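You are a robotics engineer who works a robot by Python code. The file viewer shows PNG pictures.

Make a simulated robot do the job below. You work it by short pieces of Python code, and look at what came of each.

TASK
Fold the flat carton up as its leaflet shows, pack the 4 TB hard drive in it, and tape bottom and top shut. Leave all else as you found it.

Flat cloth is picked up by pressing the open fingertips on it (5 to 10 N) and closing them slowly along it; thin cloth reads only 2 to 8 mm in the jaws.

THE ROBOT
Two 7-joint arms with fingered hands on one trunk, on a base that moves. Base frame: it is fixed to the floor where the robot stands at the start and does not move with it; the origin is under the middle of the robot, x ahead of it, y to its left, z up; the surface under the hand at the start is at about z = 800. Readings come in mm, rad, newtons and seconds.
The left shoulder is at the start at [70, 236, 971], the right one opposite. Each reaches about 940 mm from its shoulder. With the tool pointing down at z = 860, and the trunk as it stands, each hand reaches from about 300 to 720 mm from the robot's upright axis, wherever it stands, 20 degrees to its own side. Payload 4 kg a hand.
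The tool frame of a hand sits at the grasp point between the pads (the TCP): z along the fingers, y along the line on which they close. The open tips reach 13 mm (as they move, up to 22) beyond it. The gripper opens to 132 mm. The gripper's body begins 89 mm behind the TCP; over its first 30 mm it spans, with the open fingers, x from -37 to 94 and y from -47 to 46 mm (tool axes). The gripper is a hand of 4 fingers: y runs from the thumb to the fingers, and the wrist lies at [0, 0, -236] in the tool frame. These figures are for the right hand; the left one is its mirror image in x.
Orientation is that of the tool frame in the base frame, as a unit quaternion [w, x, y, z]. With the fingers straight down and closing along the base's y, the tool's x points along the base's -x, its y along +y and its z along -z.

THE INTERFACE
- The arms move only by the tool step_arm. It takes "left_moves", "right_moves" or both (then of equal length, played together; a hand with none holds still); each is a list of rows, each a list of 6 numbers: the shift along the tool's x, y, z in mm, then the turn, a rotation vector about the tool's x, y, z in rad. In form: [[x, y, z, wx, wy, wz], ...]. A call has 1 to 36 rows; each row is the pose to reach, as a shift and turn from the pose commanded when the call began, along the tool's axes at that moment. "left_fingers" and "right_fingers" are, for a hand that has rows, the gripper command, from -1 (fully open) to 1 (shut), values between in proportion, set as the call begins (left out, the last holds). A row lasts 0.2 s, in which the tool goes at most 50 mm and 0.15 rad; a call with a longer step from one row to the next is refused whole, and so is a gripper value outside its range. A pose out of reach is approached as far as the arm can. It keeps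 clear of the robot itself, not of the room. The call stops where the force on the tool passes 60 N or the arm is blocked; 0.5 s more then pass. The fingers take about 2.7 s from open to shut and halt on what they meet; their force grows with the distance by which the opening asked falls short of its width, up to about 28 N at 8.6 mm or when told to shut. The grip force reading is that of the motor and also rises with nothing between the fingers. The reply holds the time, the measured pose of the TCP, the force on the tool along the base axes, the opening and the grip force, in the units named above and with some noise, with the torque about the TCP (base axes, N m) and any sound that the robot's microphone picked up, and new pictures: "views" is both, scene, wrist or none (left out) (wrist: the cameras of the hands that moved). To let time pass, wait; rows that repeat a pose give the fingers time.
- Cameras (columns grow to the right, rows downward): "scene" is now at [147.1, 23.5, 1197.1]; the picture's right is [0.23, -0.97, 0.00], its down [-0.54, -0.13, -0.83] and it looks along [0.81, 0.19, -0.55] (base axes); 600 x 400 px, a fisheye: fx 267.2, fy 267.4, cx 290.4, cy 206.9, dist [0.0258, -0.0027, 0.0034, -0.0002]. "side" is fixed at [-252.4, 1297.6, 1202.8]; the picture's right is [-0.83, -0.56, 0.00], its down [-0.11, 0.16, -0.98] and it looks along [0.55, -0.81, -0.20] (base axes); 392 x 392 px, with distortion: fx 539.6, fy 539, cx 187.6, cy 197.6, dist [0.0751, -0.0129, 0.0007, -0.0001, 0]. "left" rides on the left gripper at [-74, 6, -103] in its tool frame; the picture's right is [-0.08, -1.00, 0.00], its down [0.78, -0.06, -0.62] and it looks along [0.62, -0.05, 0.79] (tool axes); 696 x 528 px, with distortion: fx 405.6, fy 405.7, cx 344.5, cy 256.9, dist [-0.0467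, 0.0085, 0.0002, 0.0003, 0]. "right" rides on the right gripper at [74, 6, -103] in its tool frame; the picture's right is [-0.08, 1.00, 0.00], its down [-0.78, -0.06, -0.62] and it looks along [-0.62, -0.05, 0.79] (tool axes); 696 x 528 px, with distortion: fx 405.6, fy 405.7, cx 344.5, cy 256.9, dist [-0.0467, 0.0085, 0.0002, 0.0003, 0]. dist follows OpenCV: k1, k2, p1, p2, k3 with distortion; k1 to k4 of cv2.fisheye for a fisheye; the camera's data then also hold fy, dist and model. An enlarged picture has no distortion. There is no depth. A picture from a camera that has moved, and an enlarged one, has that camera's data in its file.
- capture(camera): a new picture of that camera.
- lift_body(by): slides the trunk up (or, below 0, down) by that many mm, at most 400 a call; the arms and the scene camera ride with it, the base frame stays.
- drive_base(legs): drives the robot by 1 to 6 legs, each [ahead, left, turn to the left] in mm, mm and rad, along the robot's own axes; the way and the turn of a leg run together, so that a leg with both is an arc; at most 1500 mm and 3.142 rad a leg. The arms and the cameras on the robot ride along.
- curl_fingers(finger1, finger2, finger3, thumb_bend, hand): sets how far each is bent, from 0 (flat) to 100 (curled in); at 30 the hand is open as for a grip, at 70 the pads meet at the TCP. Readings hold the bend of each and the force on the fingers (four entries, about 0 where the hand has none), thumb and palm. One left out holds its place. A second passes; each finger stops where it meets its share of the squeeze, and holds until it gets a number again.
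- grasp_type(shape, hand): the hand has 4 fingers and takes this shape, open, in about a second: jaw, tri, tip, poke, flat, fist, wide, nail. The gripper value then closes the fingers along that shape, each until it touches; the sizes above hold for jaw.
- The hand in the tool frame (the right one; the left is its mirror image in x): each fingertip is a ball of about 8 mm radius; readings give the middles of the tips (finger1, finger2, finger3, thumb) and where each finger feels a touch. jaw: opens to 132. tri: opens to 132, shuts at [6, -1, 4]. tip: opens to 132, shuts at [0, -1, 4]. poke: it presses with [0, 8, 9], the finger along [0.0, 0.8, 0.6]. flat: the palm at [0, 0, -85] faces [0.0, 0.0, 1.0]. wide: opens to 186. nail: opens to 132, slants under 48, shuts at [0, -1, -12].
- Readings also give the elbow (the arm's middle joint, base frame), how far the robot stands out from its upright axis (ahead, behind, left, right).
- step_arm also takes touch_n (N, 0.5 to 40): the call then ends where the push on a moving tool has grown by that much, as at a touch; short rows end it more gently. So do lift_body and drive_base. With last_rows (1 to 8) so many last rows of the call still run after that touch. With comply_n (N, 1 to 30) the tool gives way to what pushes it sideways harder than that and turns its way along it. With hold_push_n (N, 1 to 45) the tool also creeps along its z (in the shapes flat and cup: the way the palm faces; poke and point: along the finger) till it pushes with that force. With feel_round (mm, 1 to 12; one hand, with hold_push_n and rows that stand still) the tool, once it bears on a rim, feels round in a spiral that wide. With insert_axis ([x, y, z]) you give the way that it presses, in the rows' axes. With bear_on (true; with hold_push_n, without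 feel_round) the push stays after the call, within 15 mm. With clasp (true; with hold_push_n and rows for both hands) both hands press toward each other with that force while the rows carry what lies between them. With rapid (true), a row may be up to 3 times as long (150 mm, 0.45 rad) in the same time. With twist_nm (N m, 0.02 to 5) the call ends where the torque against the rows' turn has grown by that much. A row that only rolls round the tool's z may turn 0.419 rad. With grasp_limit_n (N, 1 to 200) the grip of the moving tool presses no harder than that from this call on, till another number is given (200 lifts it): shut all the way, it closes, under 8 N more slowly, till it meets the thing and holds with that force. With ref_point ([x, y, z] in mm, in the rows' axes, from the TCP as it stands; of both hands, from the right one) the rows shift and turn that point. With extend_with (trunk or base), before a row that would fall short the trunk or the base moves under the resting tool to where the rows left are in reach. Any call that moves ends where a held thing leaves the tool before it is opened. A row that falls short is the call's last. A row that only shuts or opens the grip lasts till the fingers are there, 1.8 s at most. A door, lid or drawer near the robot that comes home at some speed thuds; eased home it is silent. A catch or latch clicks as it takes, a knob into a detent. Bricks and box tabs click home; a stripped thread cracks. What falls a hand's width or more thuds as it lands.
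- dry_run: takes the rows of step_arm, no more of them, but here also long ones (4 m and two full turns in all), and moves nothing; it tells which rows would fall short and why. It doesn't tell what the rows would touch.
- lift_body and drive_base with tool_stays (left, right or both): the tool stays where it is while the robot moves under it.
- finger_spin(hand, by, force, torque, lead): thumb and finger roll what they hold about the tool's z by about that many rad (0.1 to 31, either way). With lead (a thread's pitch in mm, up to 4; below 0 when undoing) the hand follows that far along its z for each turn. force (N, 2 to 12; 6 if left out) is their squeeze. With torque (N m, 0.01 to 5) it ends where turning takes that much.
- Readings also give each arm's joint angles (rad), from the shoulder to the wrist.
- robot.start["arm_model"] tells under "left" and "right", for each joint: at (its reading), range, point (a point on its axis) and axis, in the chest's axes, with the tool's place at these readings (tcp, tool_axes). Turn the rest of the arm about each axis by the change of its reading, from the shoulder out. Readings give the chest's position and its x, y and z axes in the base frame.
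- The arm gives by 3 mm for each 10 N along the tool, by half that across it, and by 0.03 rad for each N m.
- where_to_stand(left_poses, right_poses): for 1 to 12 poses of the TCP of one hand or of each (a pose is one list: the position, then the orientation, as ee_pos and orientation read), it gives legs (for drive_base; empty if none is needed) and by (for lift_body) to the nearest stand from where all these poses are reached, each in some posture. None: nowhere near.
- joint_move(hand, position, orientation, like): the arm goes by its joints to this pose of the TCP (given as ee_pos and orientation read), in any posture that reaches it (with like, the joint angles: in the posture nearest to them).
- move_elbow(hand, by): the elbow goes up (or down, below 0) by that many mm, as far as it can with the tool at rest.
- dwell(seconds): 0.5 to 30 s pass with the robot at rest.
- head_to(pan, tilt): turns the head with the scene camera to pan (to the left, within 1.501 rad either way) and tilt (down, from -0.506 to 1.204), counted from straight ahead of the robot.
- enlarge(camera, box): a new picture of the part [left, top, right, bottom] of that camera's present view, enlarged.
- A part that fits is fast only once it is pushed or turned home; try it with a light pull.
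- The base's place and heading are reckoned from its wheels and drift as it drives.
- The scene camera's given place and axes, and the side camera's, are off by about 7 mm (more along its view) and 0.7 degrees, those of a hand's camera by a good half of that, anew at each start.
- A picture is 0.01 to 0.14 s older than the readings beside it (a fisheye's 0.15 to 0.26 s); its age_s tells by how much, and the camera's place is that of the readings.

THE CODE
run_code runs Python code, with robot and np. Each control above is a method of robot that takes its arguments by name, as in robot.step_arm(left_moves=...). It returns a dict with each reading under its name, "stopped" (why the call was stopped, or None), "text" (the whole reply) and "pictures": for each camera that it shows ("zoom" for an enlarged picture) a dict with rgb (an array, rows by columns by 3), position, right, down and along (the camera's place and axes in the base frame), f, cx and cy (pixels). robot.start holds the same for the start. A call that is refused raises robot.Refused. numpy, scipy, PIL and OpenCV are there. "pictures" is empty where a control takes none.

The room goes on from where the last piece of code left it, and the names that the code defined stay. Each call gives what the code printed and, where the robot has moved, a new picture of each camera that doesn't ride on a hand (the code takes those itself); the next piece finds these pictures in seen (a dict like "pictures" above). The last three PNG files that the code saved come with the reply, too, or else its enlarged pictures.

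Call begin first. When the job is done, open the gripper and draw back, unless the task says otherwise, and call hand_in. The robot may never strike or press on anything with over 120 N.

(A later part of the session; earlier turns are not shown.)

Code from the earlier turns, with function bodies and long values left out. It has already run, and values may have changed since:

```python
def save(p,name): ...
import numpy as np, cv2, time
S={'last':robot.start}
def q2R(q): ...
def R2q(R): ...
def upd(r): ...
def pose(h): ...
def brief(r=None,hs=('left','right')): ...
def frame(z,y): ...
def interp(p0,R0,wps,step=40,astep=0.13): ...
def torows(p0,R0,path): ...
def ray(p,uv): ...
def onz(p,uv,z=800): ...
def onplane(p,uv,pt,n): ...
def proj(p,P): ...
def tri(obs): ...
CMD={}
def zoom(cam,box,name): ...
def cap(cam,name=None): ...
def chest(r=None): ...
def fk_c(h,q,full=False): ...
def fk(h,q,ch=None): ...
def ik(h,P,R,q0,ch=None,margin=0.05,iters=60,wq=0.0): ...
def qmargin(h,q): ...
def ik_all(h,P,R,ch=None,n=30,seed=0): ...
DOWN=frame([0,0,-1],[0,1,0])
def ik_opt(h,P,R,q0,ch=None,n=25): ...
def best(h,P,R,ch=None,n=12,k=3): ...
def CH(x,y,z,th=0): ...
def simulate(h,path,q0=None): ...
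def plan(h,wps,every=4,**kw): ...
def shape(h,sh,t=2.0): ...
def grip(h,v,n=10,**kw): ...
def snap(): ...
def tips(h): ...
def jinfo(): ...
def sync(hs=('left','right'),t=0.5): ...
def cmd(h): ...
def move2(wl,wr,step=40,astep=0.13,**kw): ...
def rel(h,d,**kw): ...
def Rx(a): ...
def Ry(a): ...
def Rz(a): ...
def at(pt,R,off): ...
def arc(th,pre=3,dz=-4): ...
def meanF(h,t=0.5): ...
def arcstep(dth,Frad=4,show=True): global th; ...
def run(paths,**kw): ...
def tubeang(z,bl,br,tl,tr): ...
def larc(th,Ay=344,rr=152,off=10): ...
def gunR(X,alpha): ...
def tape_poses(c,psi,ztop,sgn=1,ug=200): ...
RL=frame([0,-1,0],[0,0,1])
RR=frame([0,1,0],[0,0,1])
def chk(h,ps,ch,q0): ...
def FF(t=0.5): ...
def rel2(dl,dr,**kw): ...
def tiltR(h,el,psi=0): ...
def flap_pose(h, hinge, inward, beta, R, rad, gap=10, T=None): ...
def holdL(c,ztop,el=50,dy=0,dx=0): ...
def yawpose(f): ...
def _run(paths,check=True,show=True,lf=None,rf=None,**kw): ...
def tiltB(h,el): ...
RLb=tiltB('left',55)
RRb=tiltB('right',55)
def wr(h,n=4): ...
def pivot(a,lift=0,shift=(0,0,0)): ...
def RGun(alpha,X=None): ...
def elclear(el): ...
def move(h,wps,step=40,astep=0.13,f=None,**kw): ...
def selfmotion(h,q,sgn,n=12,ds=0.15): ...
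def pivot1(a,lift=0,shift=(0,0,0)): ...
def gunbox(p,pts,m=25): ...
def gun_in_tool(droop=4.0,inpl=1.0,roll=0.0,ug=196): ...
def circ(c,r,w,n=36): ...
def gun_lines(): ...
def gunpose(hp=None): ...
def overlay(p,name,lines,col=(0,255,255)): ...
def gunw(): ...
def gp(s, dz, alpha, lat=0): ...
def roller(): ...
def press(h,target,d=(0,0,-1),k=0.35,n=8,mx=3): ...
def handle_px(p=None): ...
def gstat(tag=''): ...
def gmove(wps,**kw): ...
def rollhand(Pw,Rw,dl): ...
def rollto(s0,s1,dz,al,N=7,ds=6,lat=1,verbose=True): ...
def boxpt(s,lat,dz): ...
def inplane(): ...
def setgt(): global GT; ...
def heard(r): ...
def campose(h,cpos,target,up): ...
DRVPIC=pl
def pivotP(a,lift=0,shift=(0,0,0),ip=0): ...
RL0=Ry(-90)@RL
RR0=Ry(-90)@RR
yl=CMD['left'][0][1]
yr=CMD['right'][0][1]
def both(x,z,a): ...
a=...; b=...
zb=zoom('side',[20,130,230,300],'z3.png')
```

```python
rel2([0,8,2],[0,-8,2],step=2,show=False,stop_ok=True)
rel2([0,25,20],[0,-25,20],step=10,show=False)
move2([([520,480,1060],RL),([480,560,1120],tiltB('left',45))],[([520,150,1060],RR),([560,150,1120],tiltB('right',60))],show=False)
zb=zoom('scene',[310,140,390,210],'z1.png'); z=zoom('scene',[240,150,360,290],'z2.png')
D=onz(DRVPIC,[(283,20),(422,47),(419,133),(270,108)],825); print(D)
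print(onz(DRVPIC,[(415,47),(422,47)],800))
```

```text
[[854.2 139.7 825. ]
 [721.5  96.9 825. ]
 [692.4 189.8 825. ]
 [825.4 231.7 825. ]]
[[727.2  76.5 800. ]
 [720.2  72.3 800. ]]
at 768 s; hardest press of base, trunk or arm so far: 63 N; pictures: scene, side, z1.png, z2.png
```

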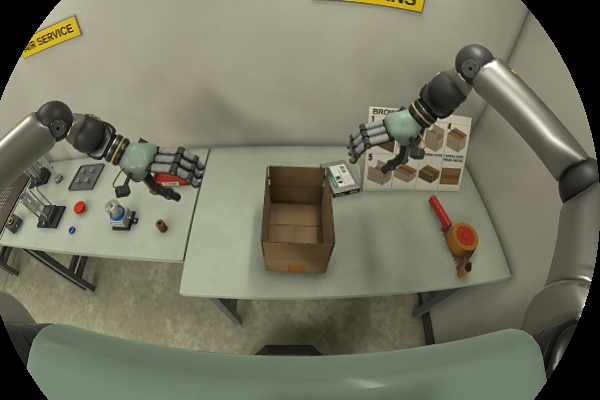

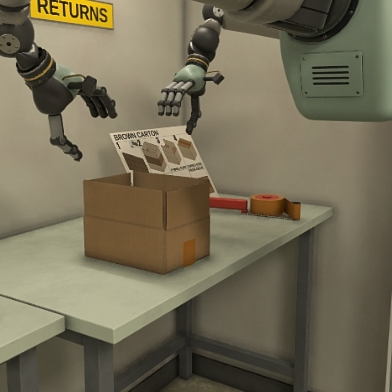

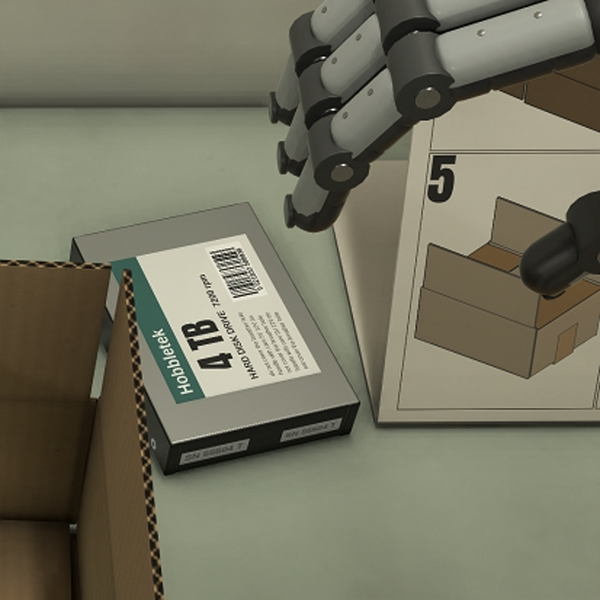

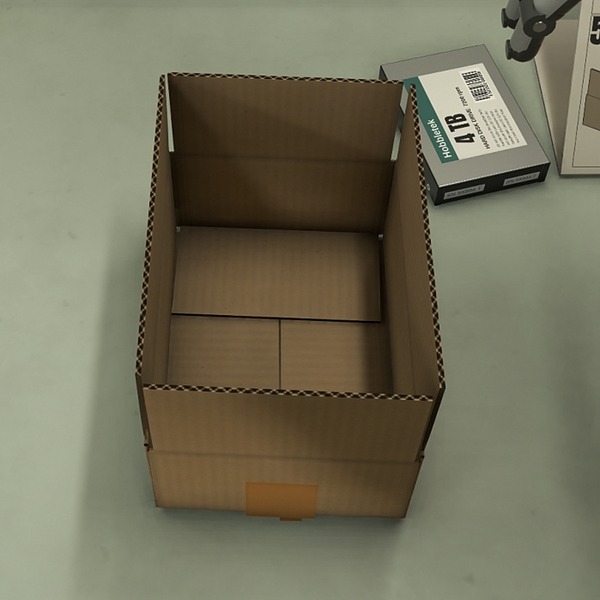

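```python
print(onz(zb,[(247,203),(360,403),(169,446),(73,240)],825),onz(zb,[(380,425),(335,230)],800))
BT=onz(z,[(139,378),(163,77),(443,385),(413,86),(144,386),(433,397),(168,74),(402,83)],986); print(BT)
DC=np.array([772,160,0.]); Rdv=Rz(17)@DOWN
for bx,zc in ((40,1200),(70,1200),(70,1260),(100,1260),(100,1326)):
  for tl in (0,10):
    R=Rz(17)@Ry(-tl)@DOWN
    ps=[([700,160,1000],R),([772,160,920],R),([772,160,817],R),([720,200,1050],R),([535,315,1050],Ry(-tl)@DOWN),([535,315,825],Ry(-tl)@DOWN)]
    print(bx,zc,tl,*chk('right',ps,CH(bx,332,zc),[1.6,0.5,-2.0,1.5,-1.1,0.3,0.9]))
```

```text
[[857.9 132.7 825. ]
 [719.   92.7 825. ]
 [691.3 189.5 825. ]
 [829.7 227.9 825. ]] [[725.3  76.1 800. ]
 [862.9  79.5 800. ]]
[[427.3 402.3 986. ]
 [660.1 402.  986. ]
 [424.1 231.8 986. ]
 [652.8 231.2 986. ]
 [422.3 399.2 986. ]
 [416.5 238.1 986. ]
 [662.9 398.7 986. ]
 [655.6 238.5 986. ]]
40 1200 0 [0.22, -1, -1, 0.1, 0.43, 0.42] [1.8, 0.1, -2.1, 1.7, -1.0, 0.2, 1.5] [447.0, 80.0, 1276.0]
40 1200 10 [0.32, 0.33, 0.39, 0.33, 0.44, 0.43] [1.8, 0.1, -2.1, 1.8, -1.0, -0.0, 1.6] [446.0, 76.0, 1280.0]
70 1200 0 [0.28, 0.22, 0.28, 0.21, 0.46, 0.41] [1.8, 0.2, -2.1, 1.8, -1.1, 0.1, 1.6] [478.0, 69.0, 1270.0]
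70 1200 10 [0.35, 0.38, 0.42, 0.34, 0.48, 0.41] [1.8, 0.1, -2.1, 1.9, -1.1, -0.1, 1.7] [477.0, 71.0, 1276.0]
70 1260 0 [0.28, 0.26, 0.12, 0.27, 0.45, 0.41] [1.7, 0.1, -2.1, 1.7, -1.1, 0.0, 1.5] [485.0, 73.0, 1277.0]
70 1260 10 [0.38, 0.4, 0.46, 0.36, 0.47, 0.41] [1.7, 0.1, -2.1, 1.8, -1.1, -0.2, 1.6] [484.0, 73.0, 1279.0]
100 1260 0 [0.31, 0.32, 0.36, 0.28, 0.47, 0.42] [1.7, 0.1, -2.1, 1.8, -1.0, -0.0, 1.6] [514.0, 71.0, 1280.0]
100 1260 10 [0.38, 0.4, 0.46, 0.38, 0.42, 0.38] [1.7, 0.1, -2.1, 1.9, -1.1, -0.3, 1.7] [515.0, 73.0, 1274.0]
100 1326 0 [0.35, 0.34, 0.31, 0.33, 0.47, 0.39] [1.5, 0.2, -2.1, 1.6, -1.1, -0.1, 1.5] [511.0, 70.0, 1275.0]
100 1326 10 [0.38, 0.42, 0.5, 0.41, 0.42, 0.41] [1.5, 0.1, -2.1, 1.8, -1.1, -0.4, 1.6] [512.0, 73.0, 1279.0]
at 768 s; hardest press of base, trunk or arm so far: 63 N; pictures: none, as the robot has not moved
```

```python
r=upd(robot.drive_base(legs=[[70,0,0]])); print(r['stopped'],r['robot x, y, heading'])
r=upd(robot.lift_body(by=-75,tool_stays='both')); sync(); print(r['chest position'])
Rdv=Rz(16.5)@Ry(-6)@DOWN; print(Rdv[:,2])
move('right',[([690,165,1080],Rdv),([760,163,960],Rdv),([770,163,900],Rdv)],f=-0.82,step=25); sync(('right',)); jinfo(); print(tips('right'))
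pr=cap('right','r.png')
```

```text
None [72.4, 335.4, 0.005]
[73.1, 333.6, 1262.6]
[ 0.1  0.  -1. ]
t 775.5 stopped: None
right p [769.4, 163.4, 898.1] z [0.1, 0.03, -0.99] y [-0.28, 0.96, -0.0] F [0.3, 0.7, -0.1] gap 119.5 ff [0.1, 0.0, 0.0, 0.1, 0.1, 0.0]
left q [1.988, 1.264, -1.791, 1.937, -1.068, 0.747, 0.941] elbow [259.1, 891.4, 1311.3]
right q [1.703, 0.265, -2.119, 0.998, -1.096, 0.326, 0.524] elbow [481.3, 33.8, 1292.6]
[[729.6 222.1 890.3]
 [751.4 229.2 892.9]
 [773.2 235.1 896.6]
 [789.2  96.  895.6]]
at 776 s; hardest press of base, trunk or arm so far: 63 N; pictures: scene, side, r.png
```

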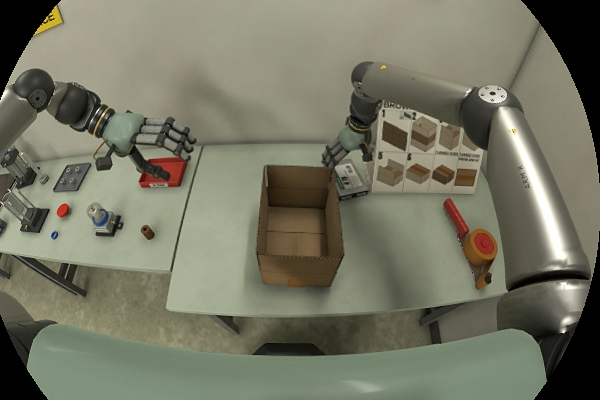

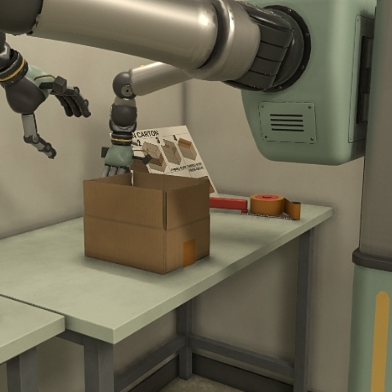

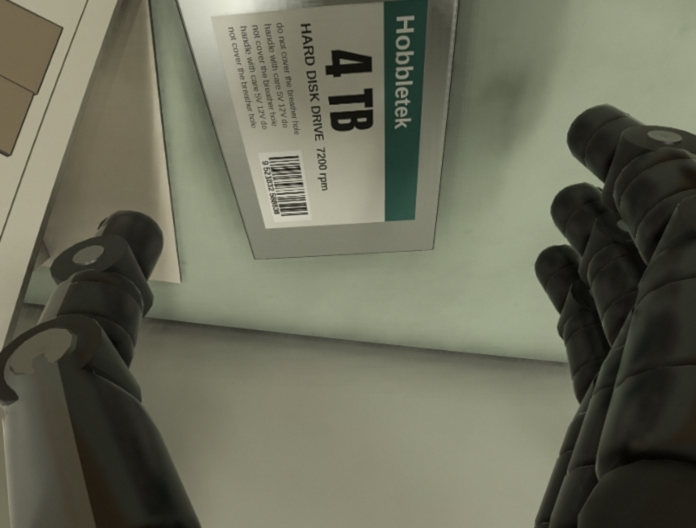

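```python
D=onz(pr,[(254,259),(434,249),(177,2),(460,2)],825); print(D)
ax=(D[0]+D[1]-D[2]-D[3]); e1=D[0]-D[2]; e2=D[1]-D[3]
print(np.degrees(np.arctan2(e1[1],e1[0])),np.degrees(np.arctan2(e2[1],e2[0])),np.linalg.norm(D[0]-D[1]))
hd=(np.arctan2(e1[1],e1[0])+np.arctan2(e2[1],e2[0]))/2; ud=np.array([np.cos(hd),np.sin(hd),0]); vd=np.array([-ud[1],ud[0],0])
DC=(D[0]+D[1])/2-ud*73.5-vd*3; print(DC,np.degrees(hd))
print('leaflet',onz(pr,[(181,282),(148,2)],800))
```

```text
[[858.5 126.  825. ]
 [829.9 226.1 825. ]
 [731.8  90.6 825. ]
 [710.8 191.9 825. ]]
15.633547305611328 16.067683924037848 104.1283730939876
[774.3 153.1 825. ] 15.850615614824585
leaflet [[917.5  73.8 800. ]
 [740.8  70.8 800. ]]
at 776 s; hardest press of base, trunk or arm so far: 63 N; pictures: none, as the robot has not moved
```

```python
Rdv=Rz(16)@Ry(-6)@DOWN
move('right',[([772,155.5,860],Rdv)],step=10,show=False)
r=move('right',[([772,155.5,819],Rdv)],step=3,touch_n=2.5); print(tips('right'))
pr=cap('right','r.png')
```

```text
t 781.0 stopped: None
right p [773.3, 154.6, 821.0] z [0.1, 0.03, -0.99] y [-0.28, 0.96, -0.0] F [0.4, 1.0, 0.5] gap 119.5 ff [0.0, 0.0, 0.1, 0.0, 0.0, 0.0]
[[733.1 213.5 812.7]
 [754.9 220.6 815.3]
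 [776.7 226.5 819. ]
 [792.7  87.4 818. ]]
at 781 s; hardest press of base, trunk or arm so far: 63 N; pictures: scene, side, r.png
```

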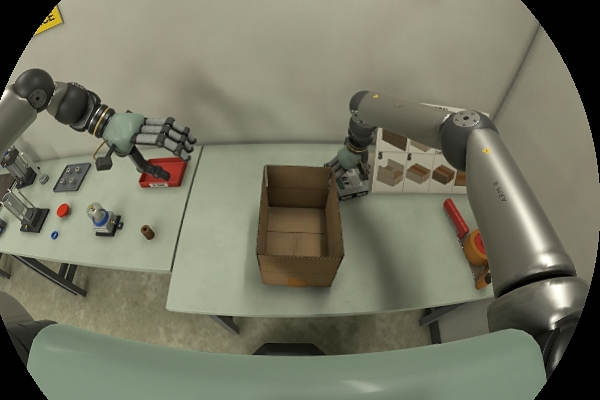

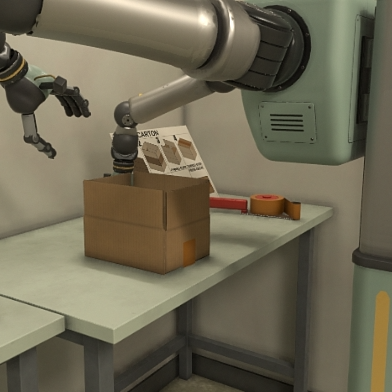

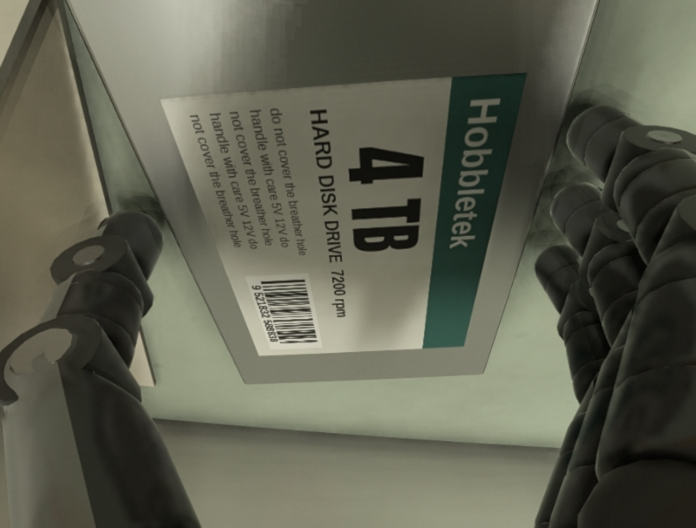

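```python
rel('right',[0,0,-3],step=2,show=False)
r=grip('right',1,8); brief(r,('right',)); print(r['right_grip_force'],r.get('right_touch'),tips('right'))
if r['right_finger_gap']>90:
    rel('right',[0,0,20],step=4); F,T=wr('right',2); print(F,np.round(T,2).tolist(),S['last']['right_finger forces'])
pr=cap('right','r.png')
```

```text
t 784.6 stopped: None
right p [773.6, 154.3, 817.7] z [0.1, 0.03, -0.99] y [-0.28, 0.96, -0.0] F [-0.4, -0.2, 0.7] gap 93.7 ff [9.5, 9.5, 9.7, 0.0, 28.2, 0.0]
27.7 [[22.6, 50.5, 4.7], [0.5, 50.1, 5.3], [-22.4, 49.6, 5.0], [-0.7, -50.6, 1.6]] [[736.7 201.6 810.2]
 [758.1 207.8 812.9]
 [780.3 212.7 814.6]
 [789.7  98.6 814.2]]
t 786.0 stopped: None
right p [772.0, 154.3, 838.0] z [0.1, 0.03, -0.99] y [-0.28, 0.96, -0.0] F [0.6, 0.5, -6.3] gap 93.2 ff [9.3, 9.3, 9.5, 0.0, 28.0, 0.1]
[ 0.  -0.  -6.2] [0.03, 0.05, -0.01] [9.3, 9.2, 9.5, 0.0, 28.1, 0.1]
at 787 s; hardest press of base, trunk or arm so far: 63 N; pictures: scene, side, r.png
```

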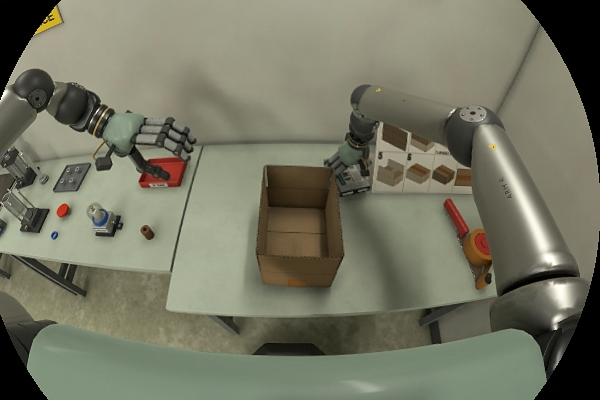

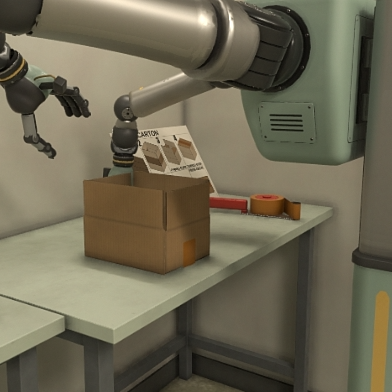

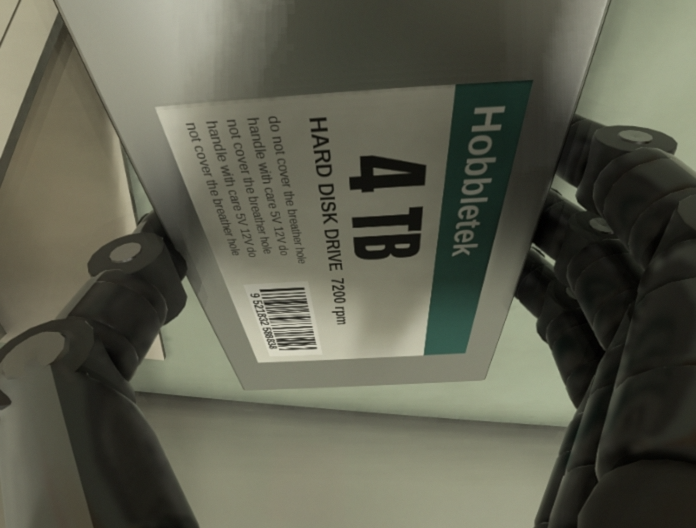

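```python
Rb=Ry(-6)@DOWN
move('right',[([765,160,900],Rdv),([750,165,1045],Rdv),([540,313,1045],Rb),([540,313,1025],Rb)],step=20,astep=0.06); sync(('right',)); jinfo()
pr=cap('right','r.png'); z=zoom('scene',[235,130,365,300],'z2.png')
```

```text
t 793.4 stopped: None
right p [538.9, 308.0, 1026.1] z [0.11, 0.01, -0.99] y [-0.0, 1.0, 0.01] F [-0.1, 0.7, -5.7] gap 93.1 ff [9.3, 9.2, 9.2, 0.1, 27.7, 0.0]
left q [1.988, 1.262, -1.789, 1.937, -1.068, 0.749, 0.942] elbow [261.7, 889.4, 1309.6]
right q [2.061, 0.271, -1.895, 1.957, -1.227, 0.26, 1.676] elbow [446.4, 37.7, 1414.3]
at 794 s; hardest press of base, trunk or arm so far: 63 N; pictures: scene, side, r.png, z2.png
```

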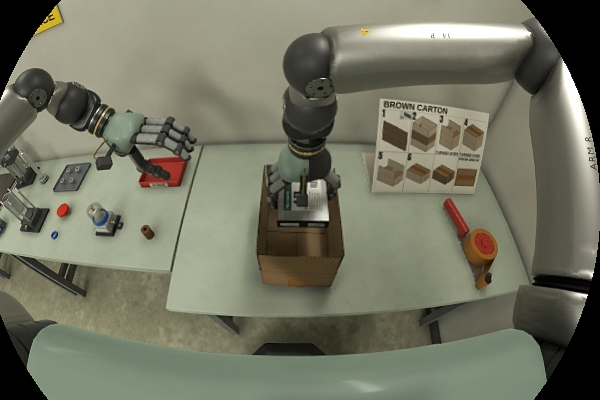

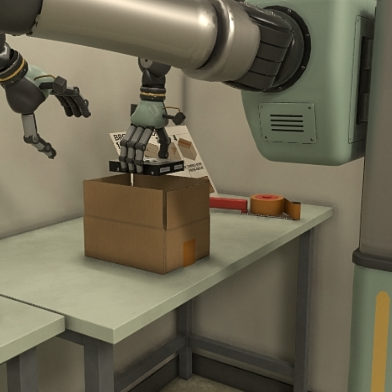

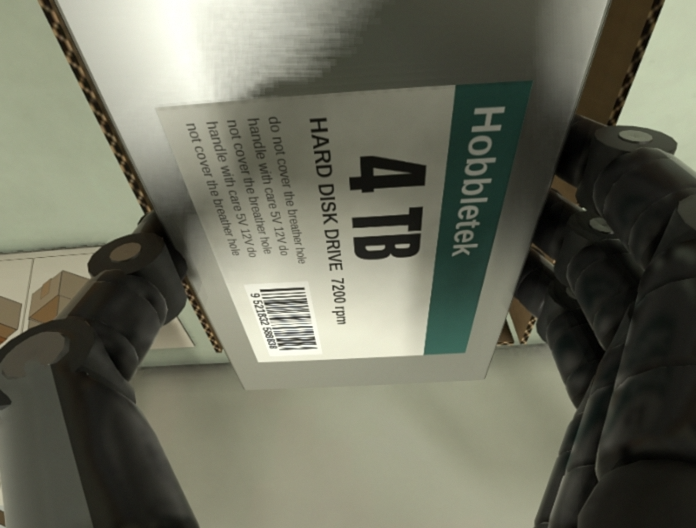

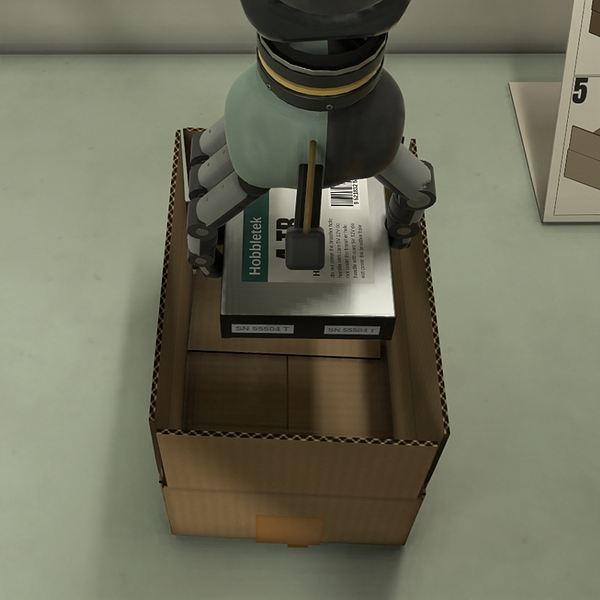

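```python
B=onz(z,[(153,425),(446,433),(178,131),(414,140)],986); Dn=onz(z,[(220,337),(394,339)],1007); print(B,Dn)
print(onz(pr,[(45,2),(218,350),(657,2),(528,345)],986))
dy=B[:,1].mean()-Dn[:,1].mean(); dx=B[:,0].mean()-(Dn[:,0].mean()+73.5); print(dx,dy)
rel('right',[np.clip(dx,-8,8),np.clip(dy,-8,8),0],show=False)
x,y,_=CMD['right'][0]
r=move('right',[([x,y,845],Rb)],step=5,touch_n=3); print(S['last']['right_finger forces'])
z=zoom('scene',[235,130,365,300],'z2.png')
```

```text
[[426.9 401.3 986. ]
 [423.1 232.6 986. ]
 [661.1 401.7 986. ]
 [653.5 230.2 986. ]] [[ 473.6  363.4 1007. ]
 [ 473.1  261.1 1007. ]]
[[475.9 226.  986. ]
 [659.2 225.3 986. ]
 [489.3 407.9 986. ]
 [670.9 412.2 986. ]]
-5.702414166156586 4.1475655583619755
t 802.9 stopped: None
right p [532.8, 313.7, 847.3] z [0.1, -0.0, -1.0] y [0.0, 1.0, -0.0] F [-0.3, -0.5, -7.0] gap 93.1 ff [9.3, 8.9, 9.3, 0.1, 27.5, 0.1]
[9.3, 8.9, 9.3, 0.1, 27.5, 0.1]
at 803 s; hardest press of base, trunk or arm so far: 63 N; pictures: scene, side, z2.png
```

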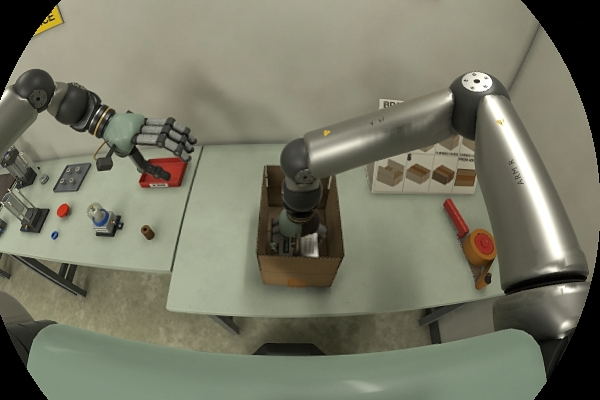

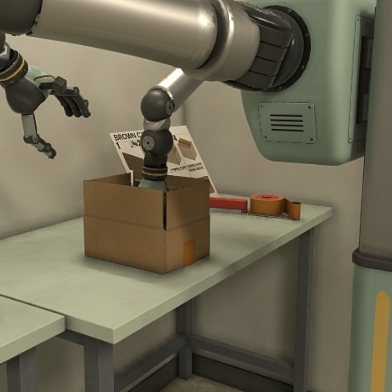

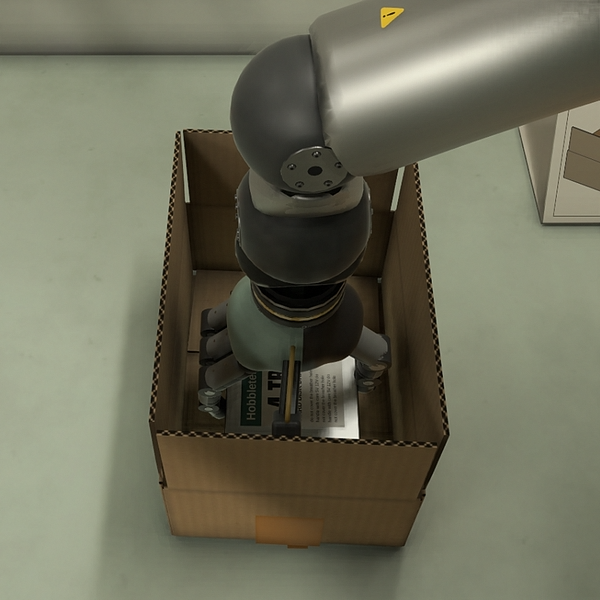

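```python
rel('right',[0,0,-12],step=3,show=False); print(meanF('right'))
for i in range(14):
    rel('right',[0,0,-1.5],show=False); F=meanF('right'); print(pose('right')[0][2],F)
    if F[2]>-0.8: break
r=grip('right',-0.66,6); brief(r,('right',)); print(heard(r))
r=rel('right',[0,0,30],step=3,touch_n=3)
if not r['stopped']: r=rel('right',[0,0,190],step=6,touch_n=4)
pr=cap('right','r.png')
```

```text
[-0.1  0.1 -6.5]
831.8 [-0.2  0.1 -6.4]
831.4 [ 0.  -0.1 -6.6]
828.7 [ 0.  -0.5 -6.4]
827.5 [ 0.  -0.2 -6.2]
828.0 [-0.1 -0.  -6.6]
825.3 [ 0.4  0.1 -6.2]
825.5 [-0.2  0.  -3. ]
825.2 [ 2.2 -0.7  1.3]
t 815.2 stopped: None
right p [531.8, 313.6, 824.5] z [0.1, -0.0, -1.0] y [0.01, 1.0, -0.0] F [-0.3, 0.7, -0.5] gap 110.0 ff [0.1, 0.1, 0.0, 0.0, 0.0, 0.1]
[]
t 817.6 stopped: None
right p [533.2, 314.2, 852.9] z [0.1, -0.0, -0.99] y [0.0, 1.0, -0.0] F [0.1, -0.2, 0.8] gap 110.0 ff [0.0, 0.1, 0.1, 0.0, 0.1, 0.0]
t 825.8 stopped: None
right p [533.3, 314.6, 1042.8] z [0.1, -0.0, -0.99] y [0.01, 1.0, -0.0] F [-0.3, 0.5, 0.5] gap 110.0 ff [0.0, 0.0, 0.0, 0.0, 0.1, 0.1]
at 826 s; hardest press of base, trunk or arm so far: 63 N; pictures: scene, side, r.png
```

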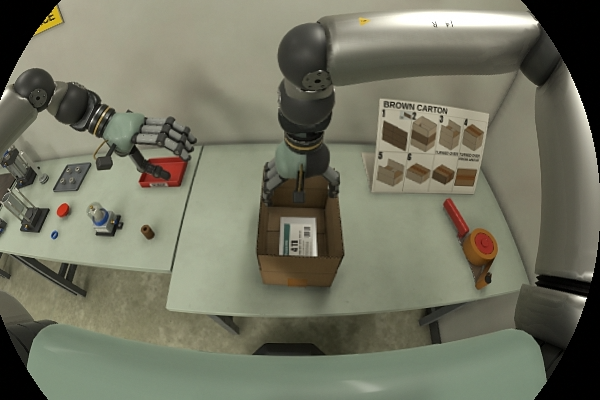

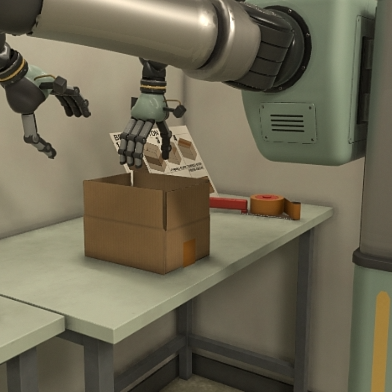

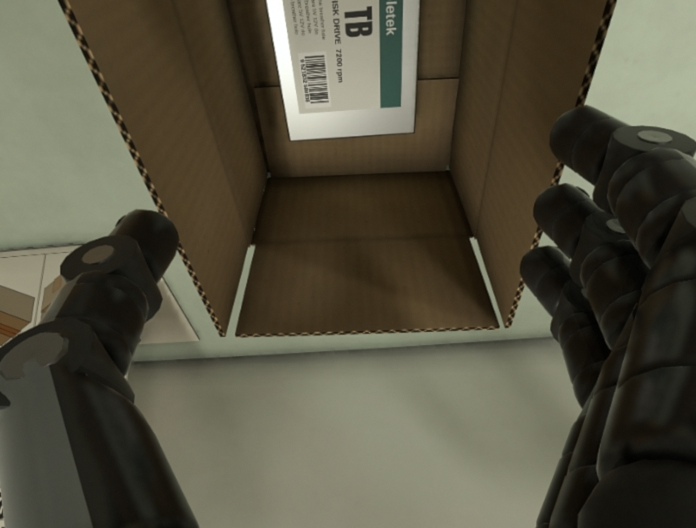

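```python
RN=Ry(-22)@DOWN
move('right',[([450,290,1060],RN),([380,313,1040],RN)],f=0.7,show=False)
r=upd(robot.lift_body(by=110,tool_stays='both')); sync(); print(r['chest position'])
move('left',[([560,520,1120],frame([0,-0.2,-1],[-1,0,0]))],f=0.7,show=False)
move('left',[([660,450,1080],DOWN)],show=False); sync(); jinfo()
z=zoom('scene',[235,130,365,300],'z2.png'); pr=cap('right','r.png'); pl=cap('left','l.png')
```

```text
DRY: right hand would fall short: row 5 (row 5: joint 4, 5 at its end (1 is at the shoulder); short by 35.0 mm and 0.0 rad; the last pose is in reach with the trunk moved by -100.0 mm; with extend_with the robot looks for a place from which the rows are in reach)
right fingertips at the last pose, as now bent (base frame): [[361.0, 378.0, 1027.0], [382.0, 378.0, 1037.0], [404.0, 378.0, 1045.0], [381.0, 250.0, 1039.0]]
Traceback (most recent call last):
  File "code128", line 3, in <module>
    move('right',[([450,290,1060],RN),([380,313,1040],RN)],f=0.7,show=False)
    ~~~~^^^^^^^^^^^^^^^^^^^^^^^^^^^^^^^^^^^^^^^^^^^^^^^^^^^^^^^^^^^^^^^^^^^^
  File "code75", line 12, in move
    return run({h:path},**kw)
  File "code32", line 6, in run
    r=_run(paths,**kw)
  File "code60", line 14, in _run
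    if 'would fall short' in t: print('DRY:',t); raise RuntimeError('out of reach')
                                                 ^^^^^^^^^^^^^^^^^^^^^^^^^^^^^^^^^^
RuntimeError: out of reach
at 826 s; hardest press of base, trunk or arm so far: 63 N; pictures: scene, side
```

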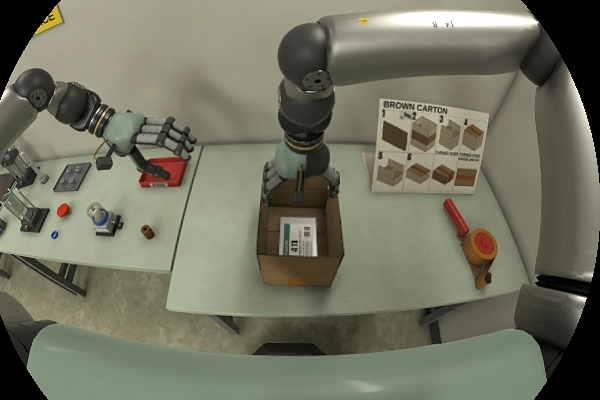

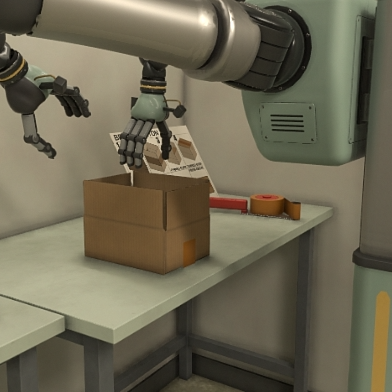

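```python
HN=np.array([418.5,313,902.5]); HF=np.array([659.5,313,902.5])
T20=np.array([[23,18,5],[0,18,5],[-23,18,5],[0,-19,3.]])
bs=[(0,58,28),(0,58,10),(15,58,10),(30,58,10),(45,59,10),(60,60,10),(75,62,10),(90,64,10),(105,66,10),(120,68,10)]
for bx,zc in ((0,1350),(0,1420),(30,1350),(30,1420)):
  for tn,tf in ((10,0),(10,12),(20,12)):
    RN=Ry(-tn)@DOWN; RF=Rx(-tf)@DOWN
    WN=[([385,313,1030],RN)]+[flap_pose('right',HN,[1,0,0],b,RN,rd,g,T20) for b,rd,g in bs]; WF=[([700,313,1020],RF)]+[flap_pose('left',HF,[-1,0,0],b,RF,rd,g,T20) for b,rd,g in bs]
    a=chk('right',WN,CH(bx,333,zc),[1.8,0.3,-1.9,2.0,-1.1,0.1,1.7])[0]; b=chk('left',WF,CH(bx,333,zc),[1.6,0.3,-2.0,1.3,-1.1,0.2,-1.8])[0]
    print(bx,zc,tn,tf,min(a),min(b),RF[:,2])
```

```text
0 1350 10 0 0.3 -1 [ 0.  0. -1.]
0 1350 10 12 0.3 -1 [ 0.  -0.2 -1. ]
0 1350 20 12 0.21 -1 [ 0.  -0.2 -1. ]
0 1420 10 0 0.35 -1 [ 0.  0. -1.]
0 1420 10 12 0.35 -1 [ 0.  -0.2 -1. ]
0 1420 20 12 0.31 -1 [ 0.  -0.2 -1. ]
30 1350 10 0 0.22 -1 [ 0.  0. -1.]
30 1350 10 12 0.22 0.24 [ 0.  -0.2 -1. ]
30 1350 20 12 0.14 0.24 [ 0.  -0.2 -1. ]
30 1420 10 0 0.31 -1 [ 0.  0. -1.]
30 1420 10 12 0.31 0.11 [ 0.  -0.2 -1. ]
30 1420 20 12 0.24 0.11 [ 0.  -0.2 -1. ]
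at 826 s; hardest press of base, trunk or arm so far: 63 N; pictures: none, as the robot has not moved
```

```python
rel('right',[0,0,30],show=False)
r=upd(robot.drive_base(legs=[[-35,0,0]])); print(r['stopped'],r['robot x, y, heading'])
r=upd(robot.lift_body(by=90,tool_stays='both')); sync(); print(r['chest position'])
z=zoom('scene',[235,130,365,300],'z2.png')
RN=Ry(-10)@DOWN; RF=Rx(-12)@DOWN
move('right',[([430,313,1050],RN),([385,313,1030],RN)],f=0.7,show=False)
move('left',[([540,520,1120],frame([0,-0.2,-1],[-1,0,0]))],f=0.7,show=False)
move('left',[([640,450,1080],RF),([700,313,1030],RF)],show=False); sync(); jinfo()
pr=cap('right','r.png'); pl=cap('left','l.png')
```

```text
None [31.1, 333.4, 0.003]
[38.4, 335.3, 1352.7]
left q [1.805, -0.077, -2.276, 0.908, -0.869, 0.702, -1.953] elbow [442.5, 521.1, 1412.6]
right q [1.943, 0.122, -1.937, 2.323, -1.194, -0.089, 2.15] elbow [433.8, 87.0, 1466.8]
at 839 s; hardest press of base, trunk or arm so far: 63 N; pictures: scene, side, z2.png, r.png, l.png
```

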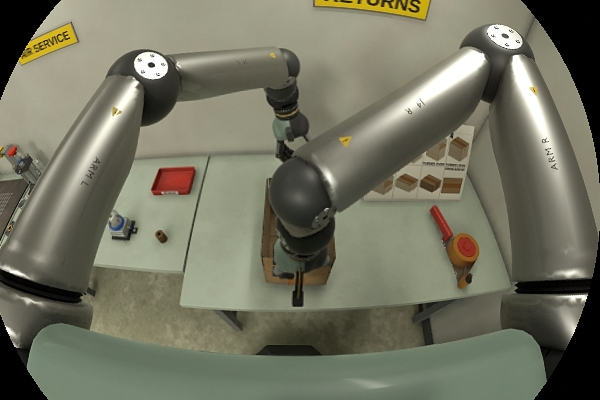

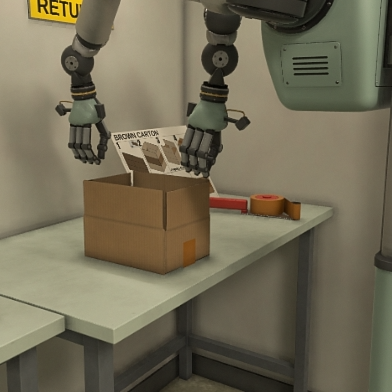

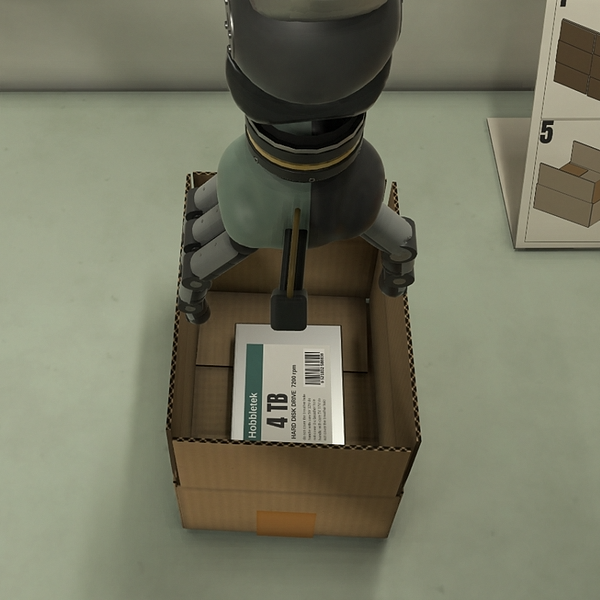

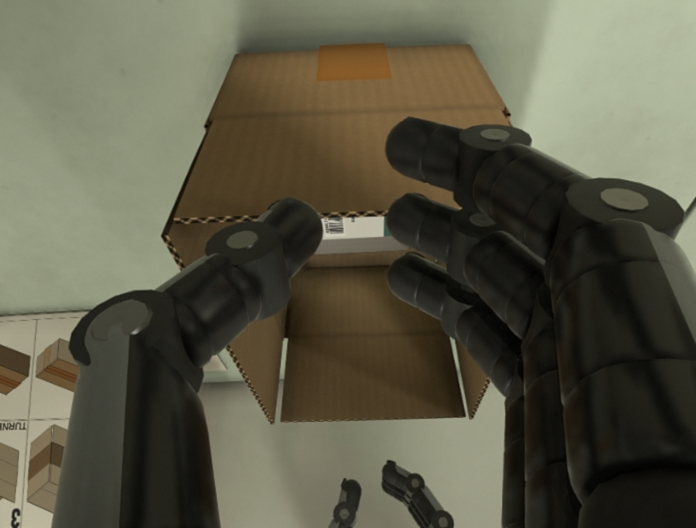

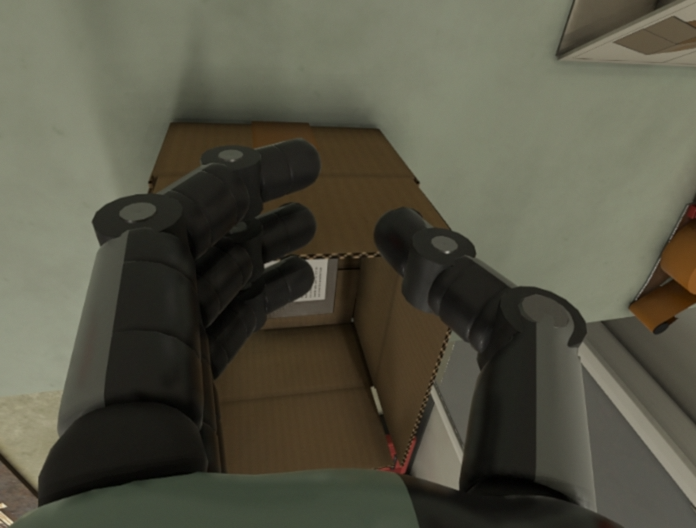

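```python
print('near',onz(pr,[(207,124),(510,114)],903),onz(pr,[(176,220),(350,214)],988),onz(pr,[(237,55),(470,45)],801))
print('far',onz(pl,[(150,181),(419,181)],903),onz(pl,[(345,256)],988),onz(pl,[(170,123),(380,128)],801))
print('scene',onz(z,[(168,428),(420,436),(189,176),(395,184)],988))
HN=np.array([419,313,902.5]); HF=np.array([659.5,313,902.5])
WN=[flap_pose('right',HN,[1,0,0],b,RN,rd,g) for b,rd,g in bs]; WF=[flap_pose('left',HF,[-1,0,0],b,RF,rd,g) for b,rd,g in bs]
for a,b in zip(WN,WF): print(a[0],b[0])
print(robot.dry_run(left_moves=torows(*CMD['left'],WF),right_moves=torows(*CMD['right'],WN))['text'])
```

```text
near [[412.7 230.4 903. ]
 [420.6 407.1 903. ]] [[410.3 236.  988. ]
 [413.6 312.3 988. ]] [[413.8 230.6 801. ]
 [420.3 406.8 801. ]]
far [[662.8 398.2 903. ]
 [657.1 230.3 903. ]] [[665.2 299.8 988. ]] [[659.9 400.2 801. ]
 [654.9 228.5 801. ]]
scene [[430.6 402.8 988. ]
 [426.  231.4 988. ]
 [658.8 401.3 988. ]
 [651.5 230.8 988. ]]
[367.6 313.  965.4] [711.  314.  965.4]
[385.6 313.  965.4] [693.  314.  965.4]
[403.6 313.  971.4] [677.1 314.  972.2]
[423.5 313.  971.3] [658.6 314.  973.8]
[443.8 313.  965.2] [638.7 314.  970. ]
[461.4 313.  952.4] [620.2 314.  959.4]
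[475.1 313.  934.5] [604.8 314.  942.9]
[482.1 313.  922.1] [595.5 314.  921.6]
[487.2 313.  910. ] [590.7 314.  909.1]
[489.7 313.  895.4] [588.3 314.  894.7]
every row is in reach
left fingertips at the last pose, as now bent (base frame): [[606.0, 331.0, 885.0], [583.0, 332.0, 884.0], [560.0, 332.0, 884.0], [583.0, 296.0, 894.0]]
right fingertips at the last pose, as now bent (base frame): [[467.0, 332.0, 886.0], [490.0, 332.0, 890.0], [513.0, 332.0, 894.0], [489.0, 295.0, 892.0]]
at 839 s; hardest press of base, trunk or arm so far: 63 N; pictures: scene, side
```

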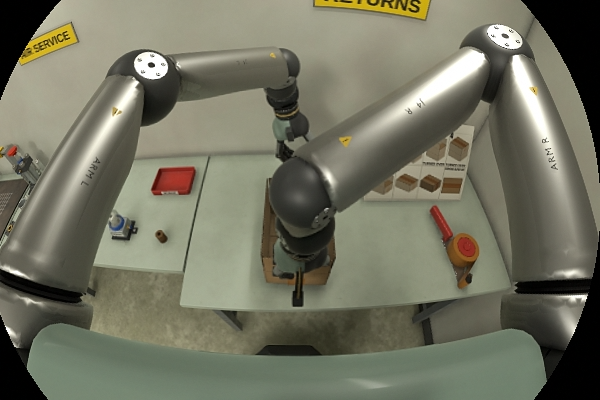

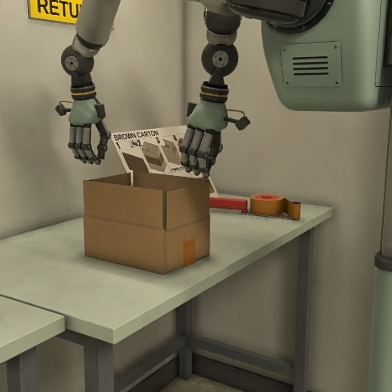

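```python
HN=np.array([418.5,313,902.5]); HF=np.array([658,315,902.5])
WN=[flap_pose('right',HN,[1,0,0],b,RN,rd,g) for b,rd,g in bs]; WF=[flap_pose('left',HF,[-1,0,0],b,RF,rd,g) for b,rd,g in bs]
move2([(WF[0][0]+[0,0,60],RF),WF[0]],[(WN[0][0]+[0,0,60],RN),WN[0]],step=15,show=False)
for i in range(1,8):
    move2([WF[i]],[WN[i]],step=5,show=False); a,c=FF(); print(bs[i][0],a,c,S['last']['left_finger forces'],S['last']['right_finger forces'])
    if max(np.linalg.norm(a),np.linalg.norm(c))>14: break
zb=zoom('side',[60,110,240,290],'z3.png'); pr=cap('right','r.png')
```

```text
0 [2.8 0.1 0.1] [-0.   0.1  0.1] [0.0, 0.0, 2.5, 0.0, 0.0, 0.0] [0.1, 0.0, 0.0, 0.0, 0.0, 0.0]
15 [ 4.5 -0.2 -0.1] [-3.9  0.5  0.3] [0.1, 0.0, 4.3, 0.1, 0.0, 0.0] [0.0, 0.0, 3.6, 0.0, 0.0, 0.0]
30 [ 4.5 -0.1  0.8] [-4.  -0.1  0.4] [0.1, 0.0, 4.0, 0.0, 0.0, 0.0] [0.0, 0.0, 3.8, 0.0, 0.1, 0.0]
45 [ 2.9 -0.2  1.8] [-3.4  0.   1.4] [0.1, 0.0, 3.1, 0.0, 0.1, 0.0] [0.1, 0.0, 3.1, 0.1, 0.1, 0.1]
60 [ 0.1 -0.2  2.8] [-2.   0.   1.9] [0.1, 0.1, 3.0, 0.0, 0.0, 0.0] [0.1, 0.0, 2.5, 0.1, 0.0, 0.0]
75 [0.5 0.7 2.6] [-0.6  0.   2.1] [0.0, 2.9, 0.3, 0.1, 0.0, 0.0] [0.0, 0.0, 2.2, 0.0, 0.0, 0.0]
90 [ 0.5 -0.5  2.3] [-2.8  0.9  4.5] [0.1, 2.0, 0.1, 0.0, 0.1, 0.0] [4.8, 0.1, 0.0, 0.0, 0.2, 0.1]
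at 855 s; hardest press of base, trunk or arm so far: 63 N; pictures: scene, side, z3.png, r.png
```

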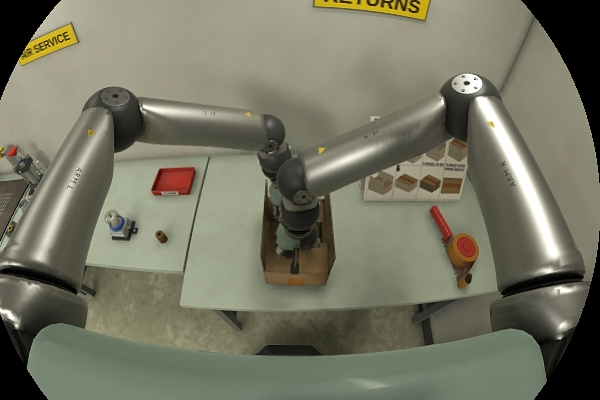

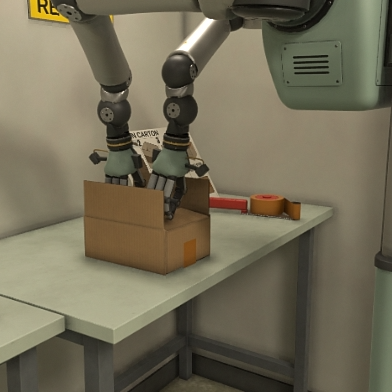

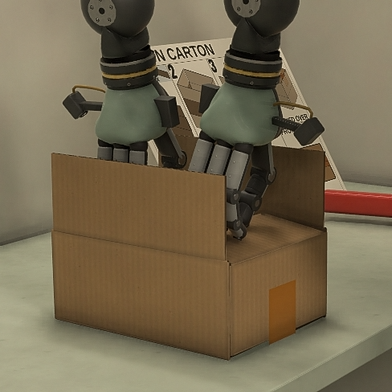

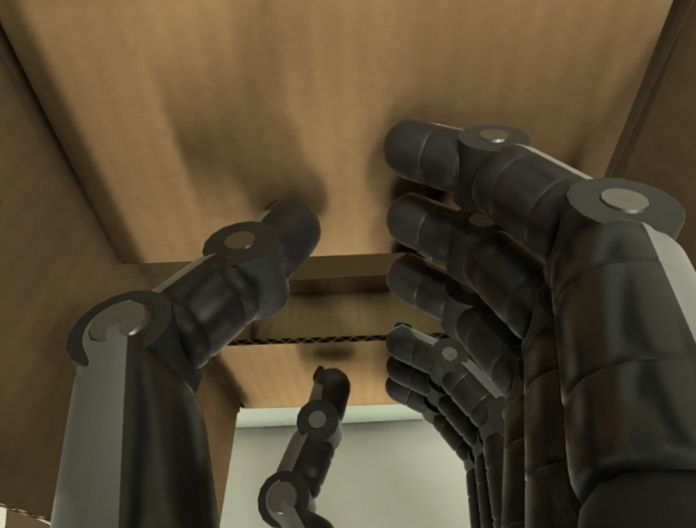

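```python
for b,rd in ((100,65),(110,66),(121,68)):
    move2([flap_pose('left',HF,[-1,0,0],b,RF,rd)],[flap_pose('right',HN,[1,0,0],b,RN,rd)],step=3,show=False); a,c=FF(); print(b,a,c)
    if max(np.linalg.norm(a),np.linalg.norm(c))>12: break
move2([([598,315,935],RF),([620,318,1000],RF),([620,330,1040],RF)],[([480,313,935],RN),([460,313,1000],RN),([450,300,1040],RN)],step=10,show=False)
move2([([560,500,1080],frame([0,-0.4,-1],[-1,0,0]))],[([520,140,1060],tiltB('right',60))],show=False)
z=zoom('scene',[235,130,365,300],'z2.png'); zb=zoom('side',[70,150,220,290],'z3.png')
```

```text
100 [0.9 0.6 3.5] [-1.6  0.1  4.7]
110 [ 0.5 -0.5  3.3] [-0.3 -0.4  3.8]
121 [-0.3 -0.7  3.2] [1.1 0.1 3.6]
at 868 s; hardest press of base, trunk or arm so far: 63 N; pictures: scene, side, z2.png, z3.png
```

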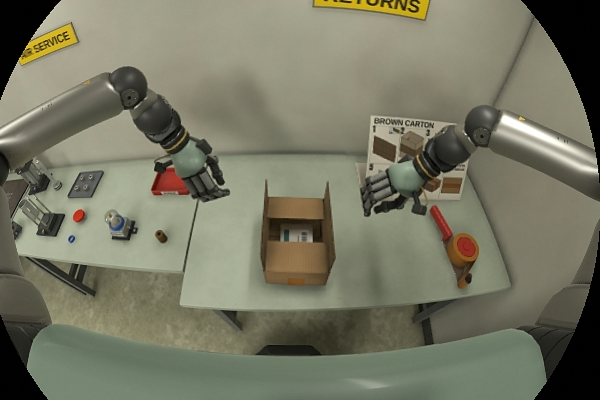

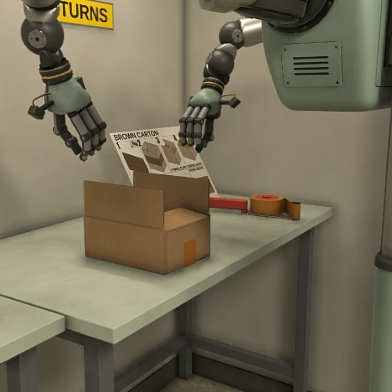

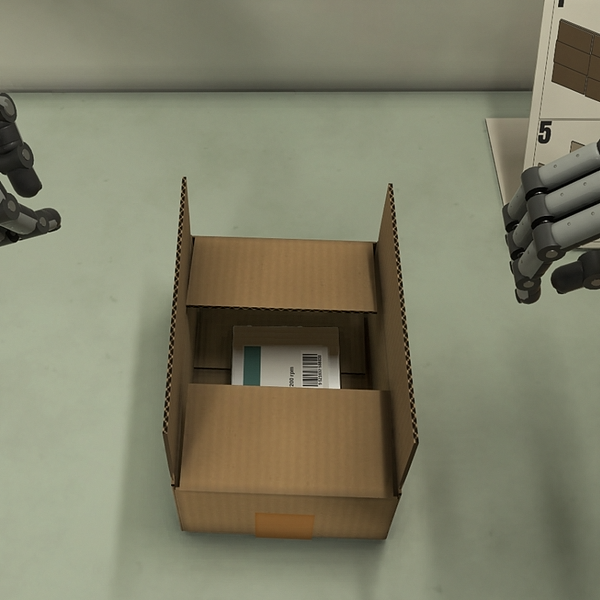

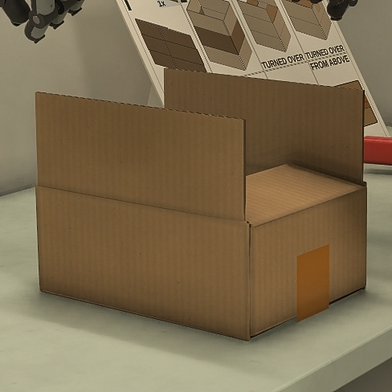

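```python
print(onz(z,[(178,490),(394,498),(189,384),(387,391),(194,238),(375,243),(187,306),(377,312)],904))
LT=onz(z,[(165,432),(184,178),(417,439),(391,184)],988); print(LT)
LH=onz(z,[(173,485),(399,494),(190,237),(378,243)],906); print(LH)
yc=LH[:,1].mean()-3.5; print(yc)
HL=np.array([539,yc+85,906.]); HR=np.array([539,yc-85,906.])
move2([([539,yc+160,1030],RLb)],[([539,yc-160,1030],RRb)],lf=0.85,rf=0.85,show=False); sync()
bl=[(0,55,28),(0,55,10),(15,55,10),(30,56,10),(45,57,10),(60,58,10),(72,58,10),(82,58,10),(88,58,10)]
WL=[flap_pose('left',HL,[0,-1,0],b,RLb,rd,g) for b,rd,g in bl]; WR=[flap_pose('right',HR,[0,1,0],b,RRb,rd,g) for b,rd,g in bl]
move2(WL[:1],WR[:1],step=20,show=False)
for i in range(1,len(bl)):
    move2([WL[i]],[WR[i]],step=5,show=False); a,c=FF(); print(bl[i][0],a,c)
    if max(np.linalg.norm(a),np.linalg.norm(c))>14: break
z=zoom('scene',[235,160,365,310],'z2.png'); zb=zoom('side',[70,150,220,290],'z3.png')
```

```text
[[420.3 400.4 904. ]
 [415.2 238.2 904. ]
 [510.1 397.2 904. ]
 [504.8 236.9 904. ]
 [659.3 401.  904. ]
 [654.7 236.9 904. ]
 [585.5 403.1 904. ]
 [580.5 240.  904. ]]
[[428.3 403.1 988. ]
 [657.6 403.8 988. ]
 [424.4 231.9 988. ]
 [652.2 232.3 988. ]]
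[[423.4 404.2 906. ]
 [417.5 234.5 906. ]
 [658.9 404.5 906. ]
 [653.2 234.5 906. ]]
315.93689071281614
0 [-0.2  3.1  0.3] [ 0.2 -2.8  0.5]
15 [-0.8  6.1  0.9] [ 0.9 -5.6 -0.1]
30 [-1.3 21.7  6.6] [ -1.8 -22.    7. ]
at 878 s; hardest press of base, trunk or arm so far: 63 N; pictures: scene, side, z2.png, z3.png
```

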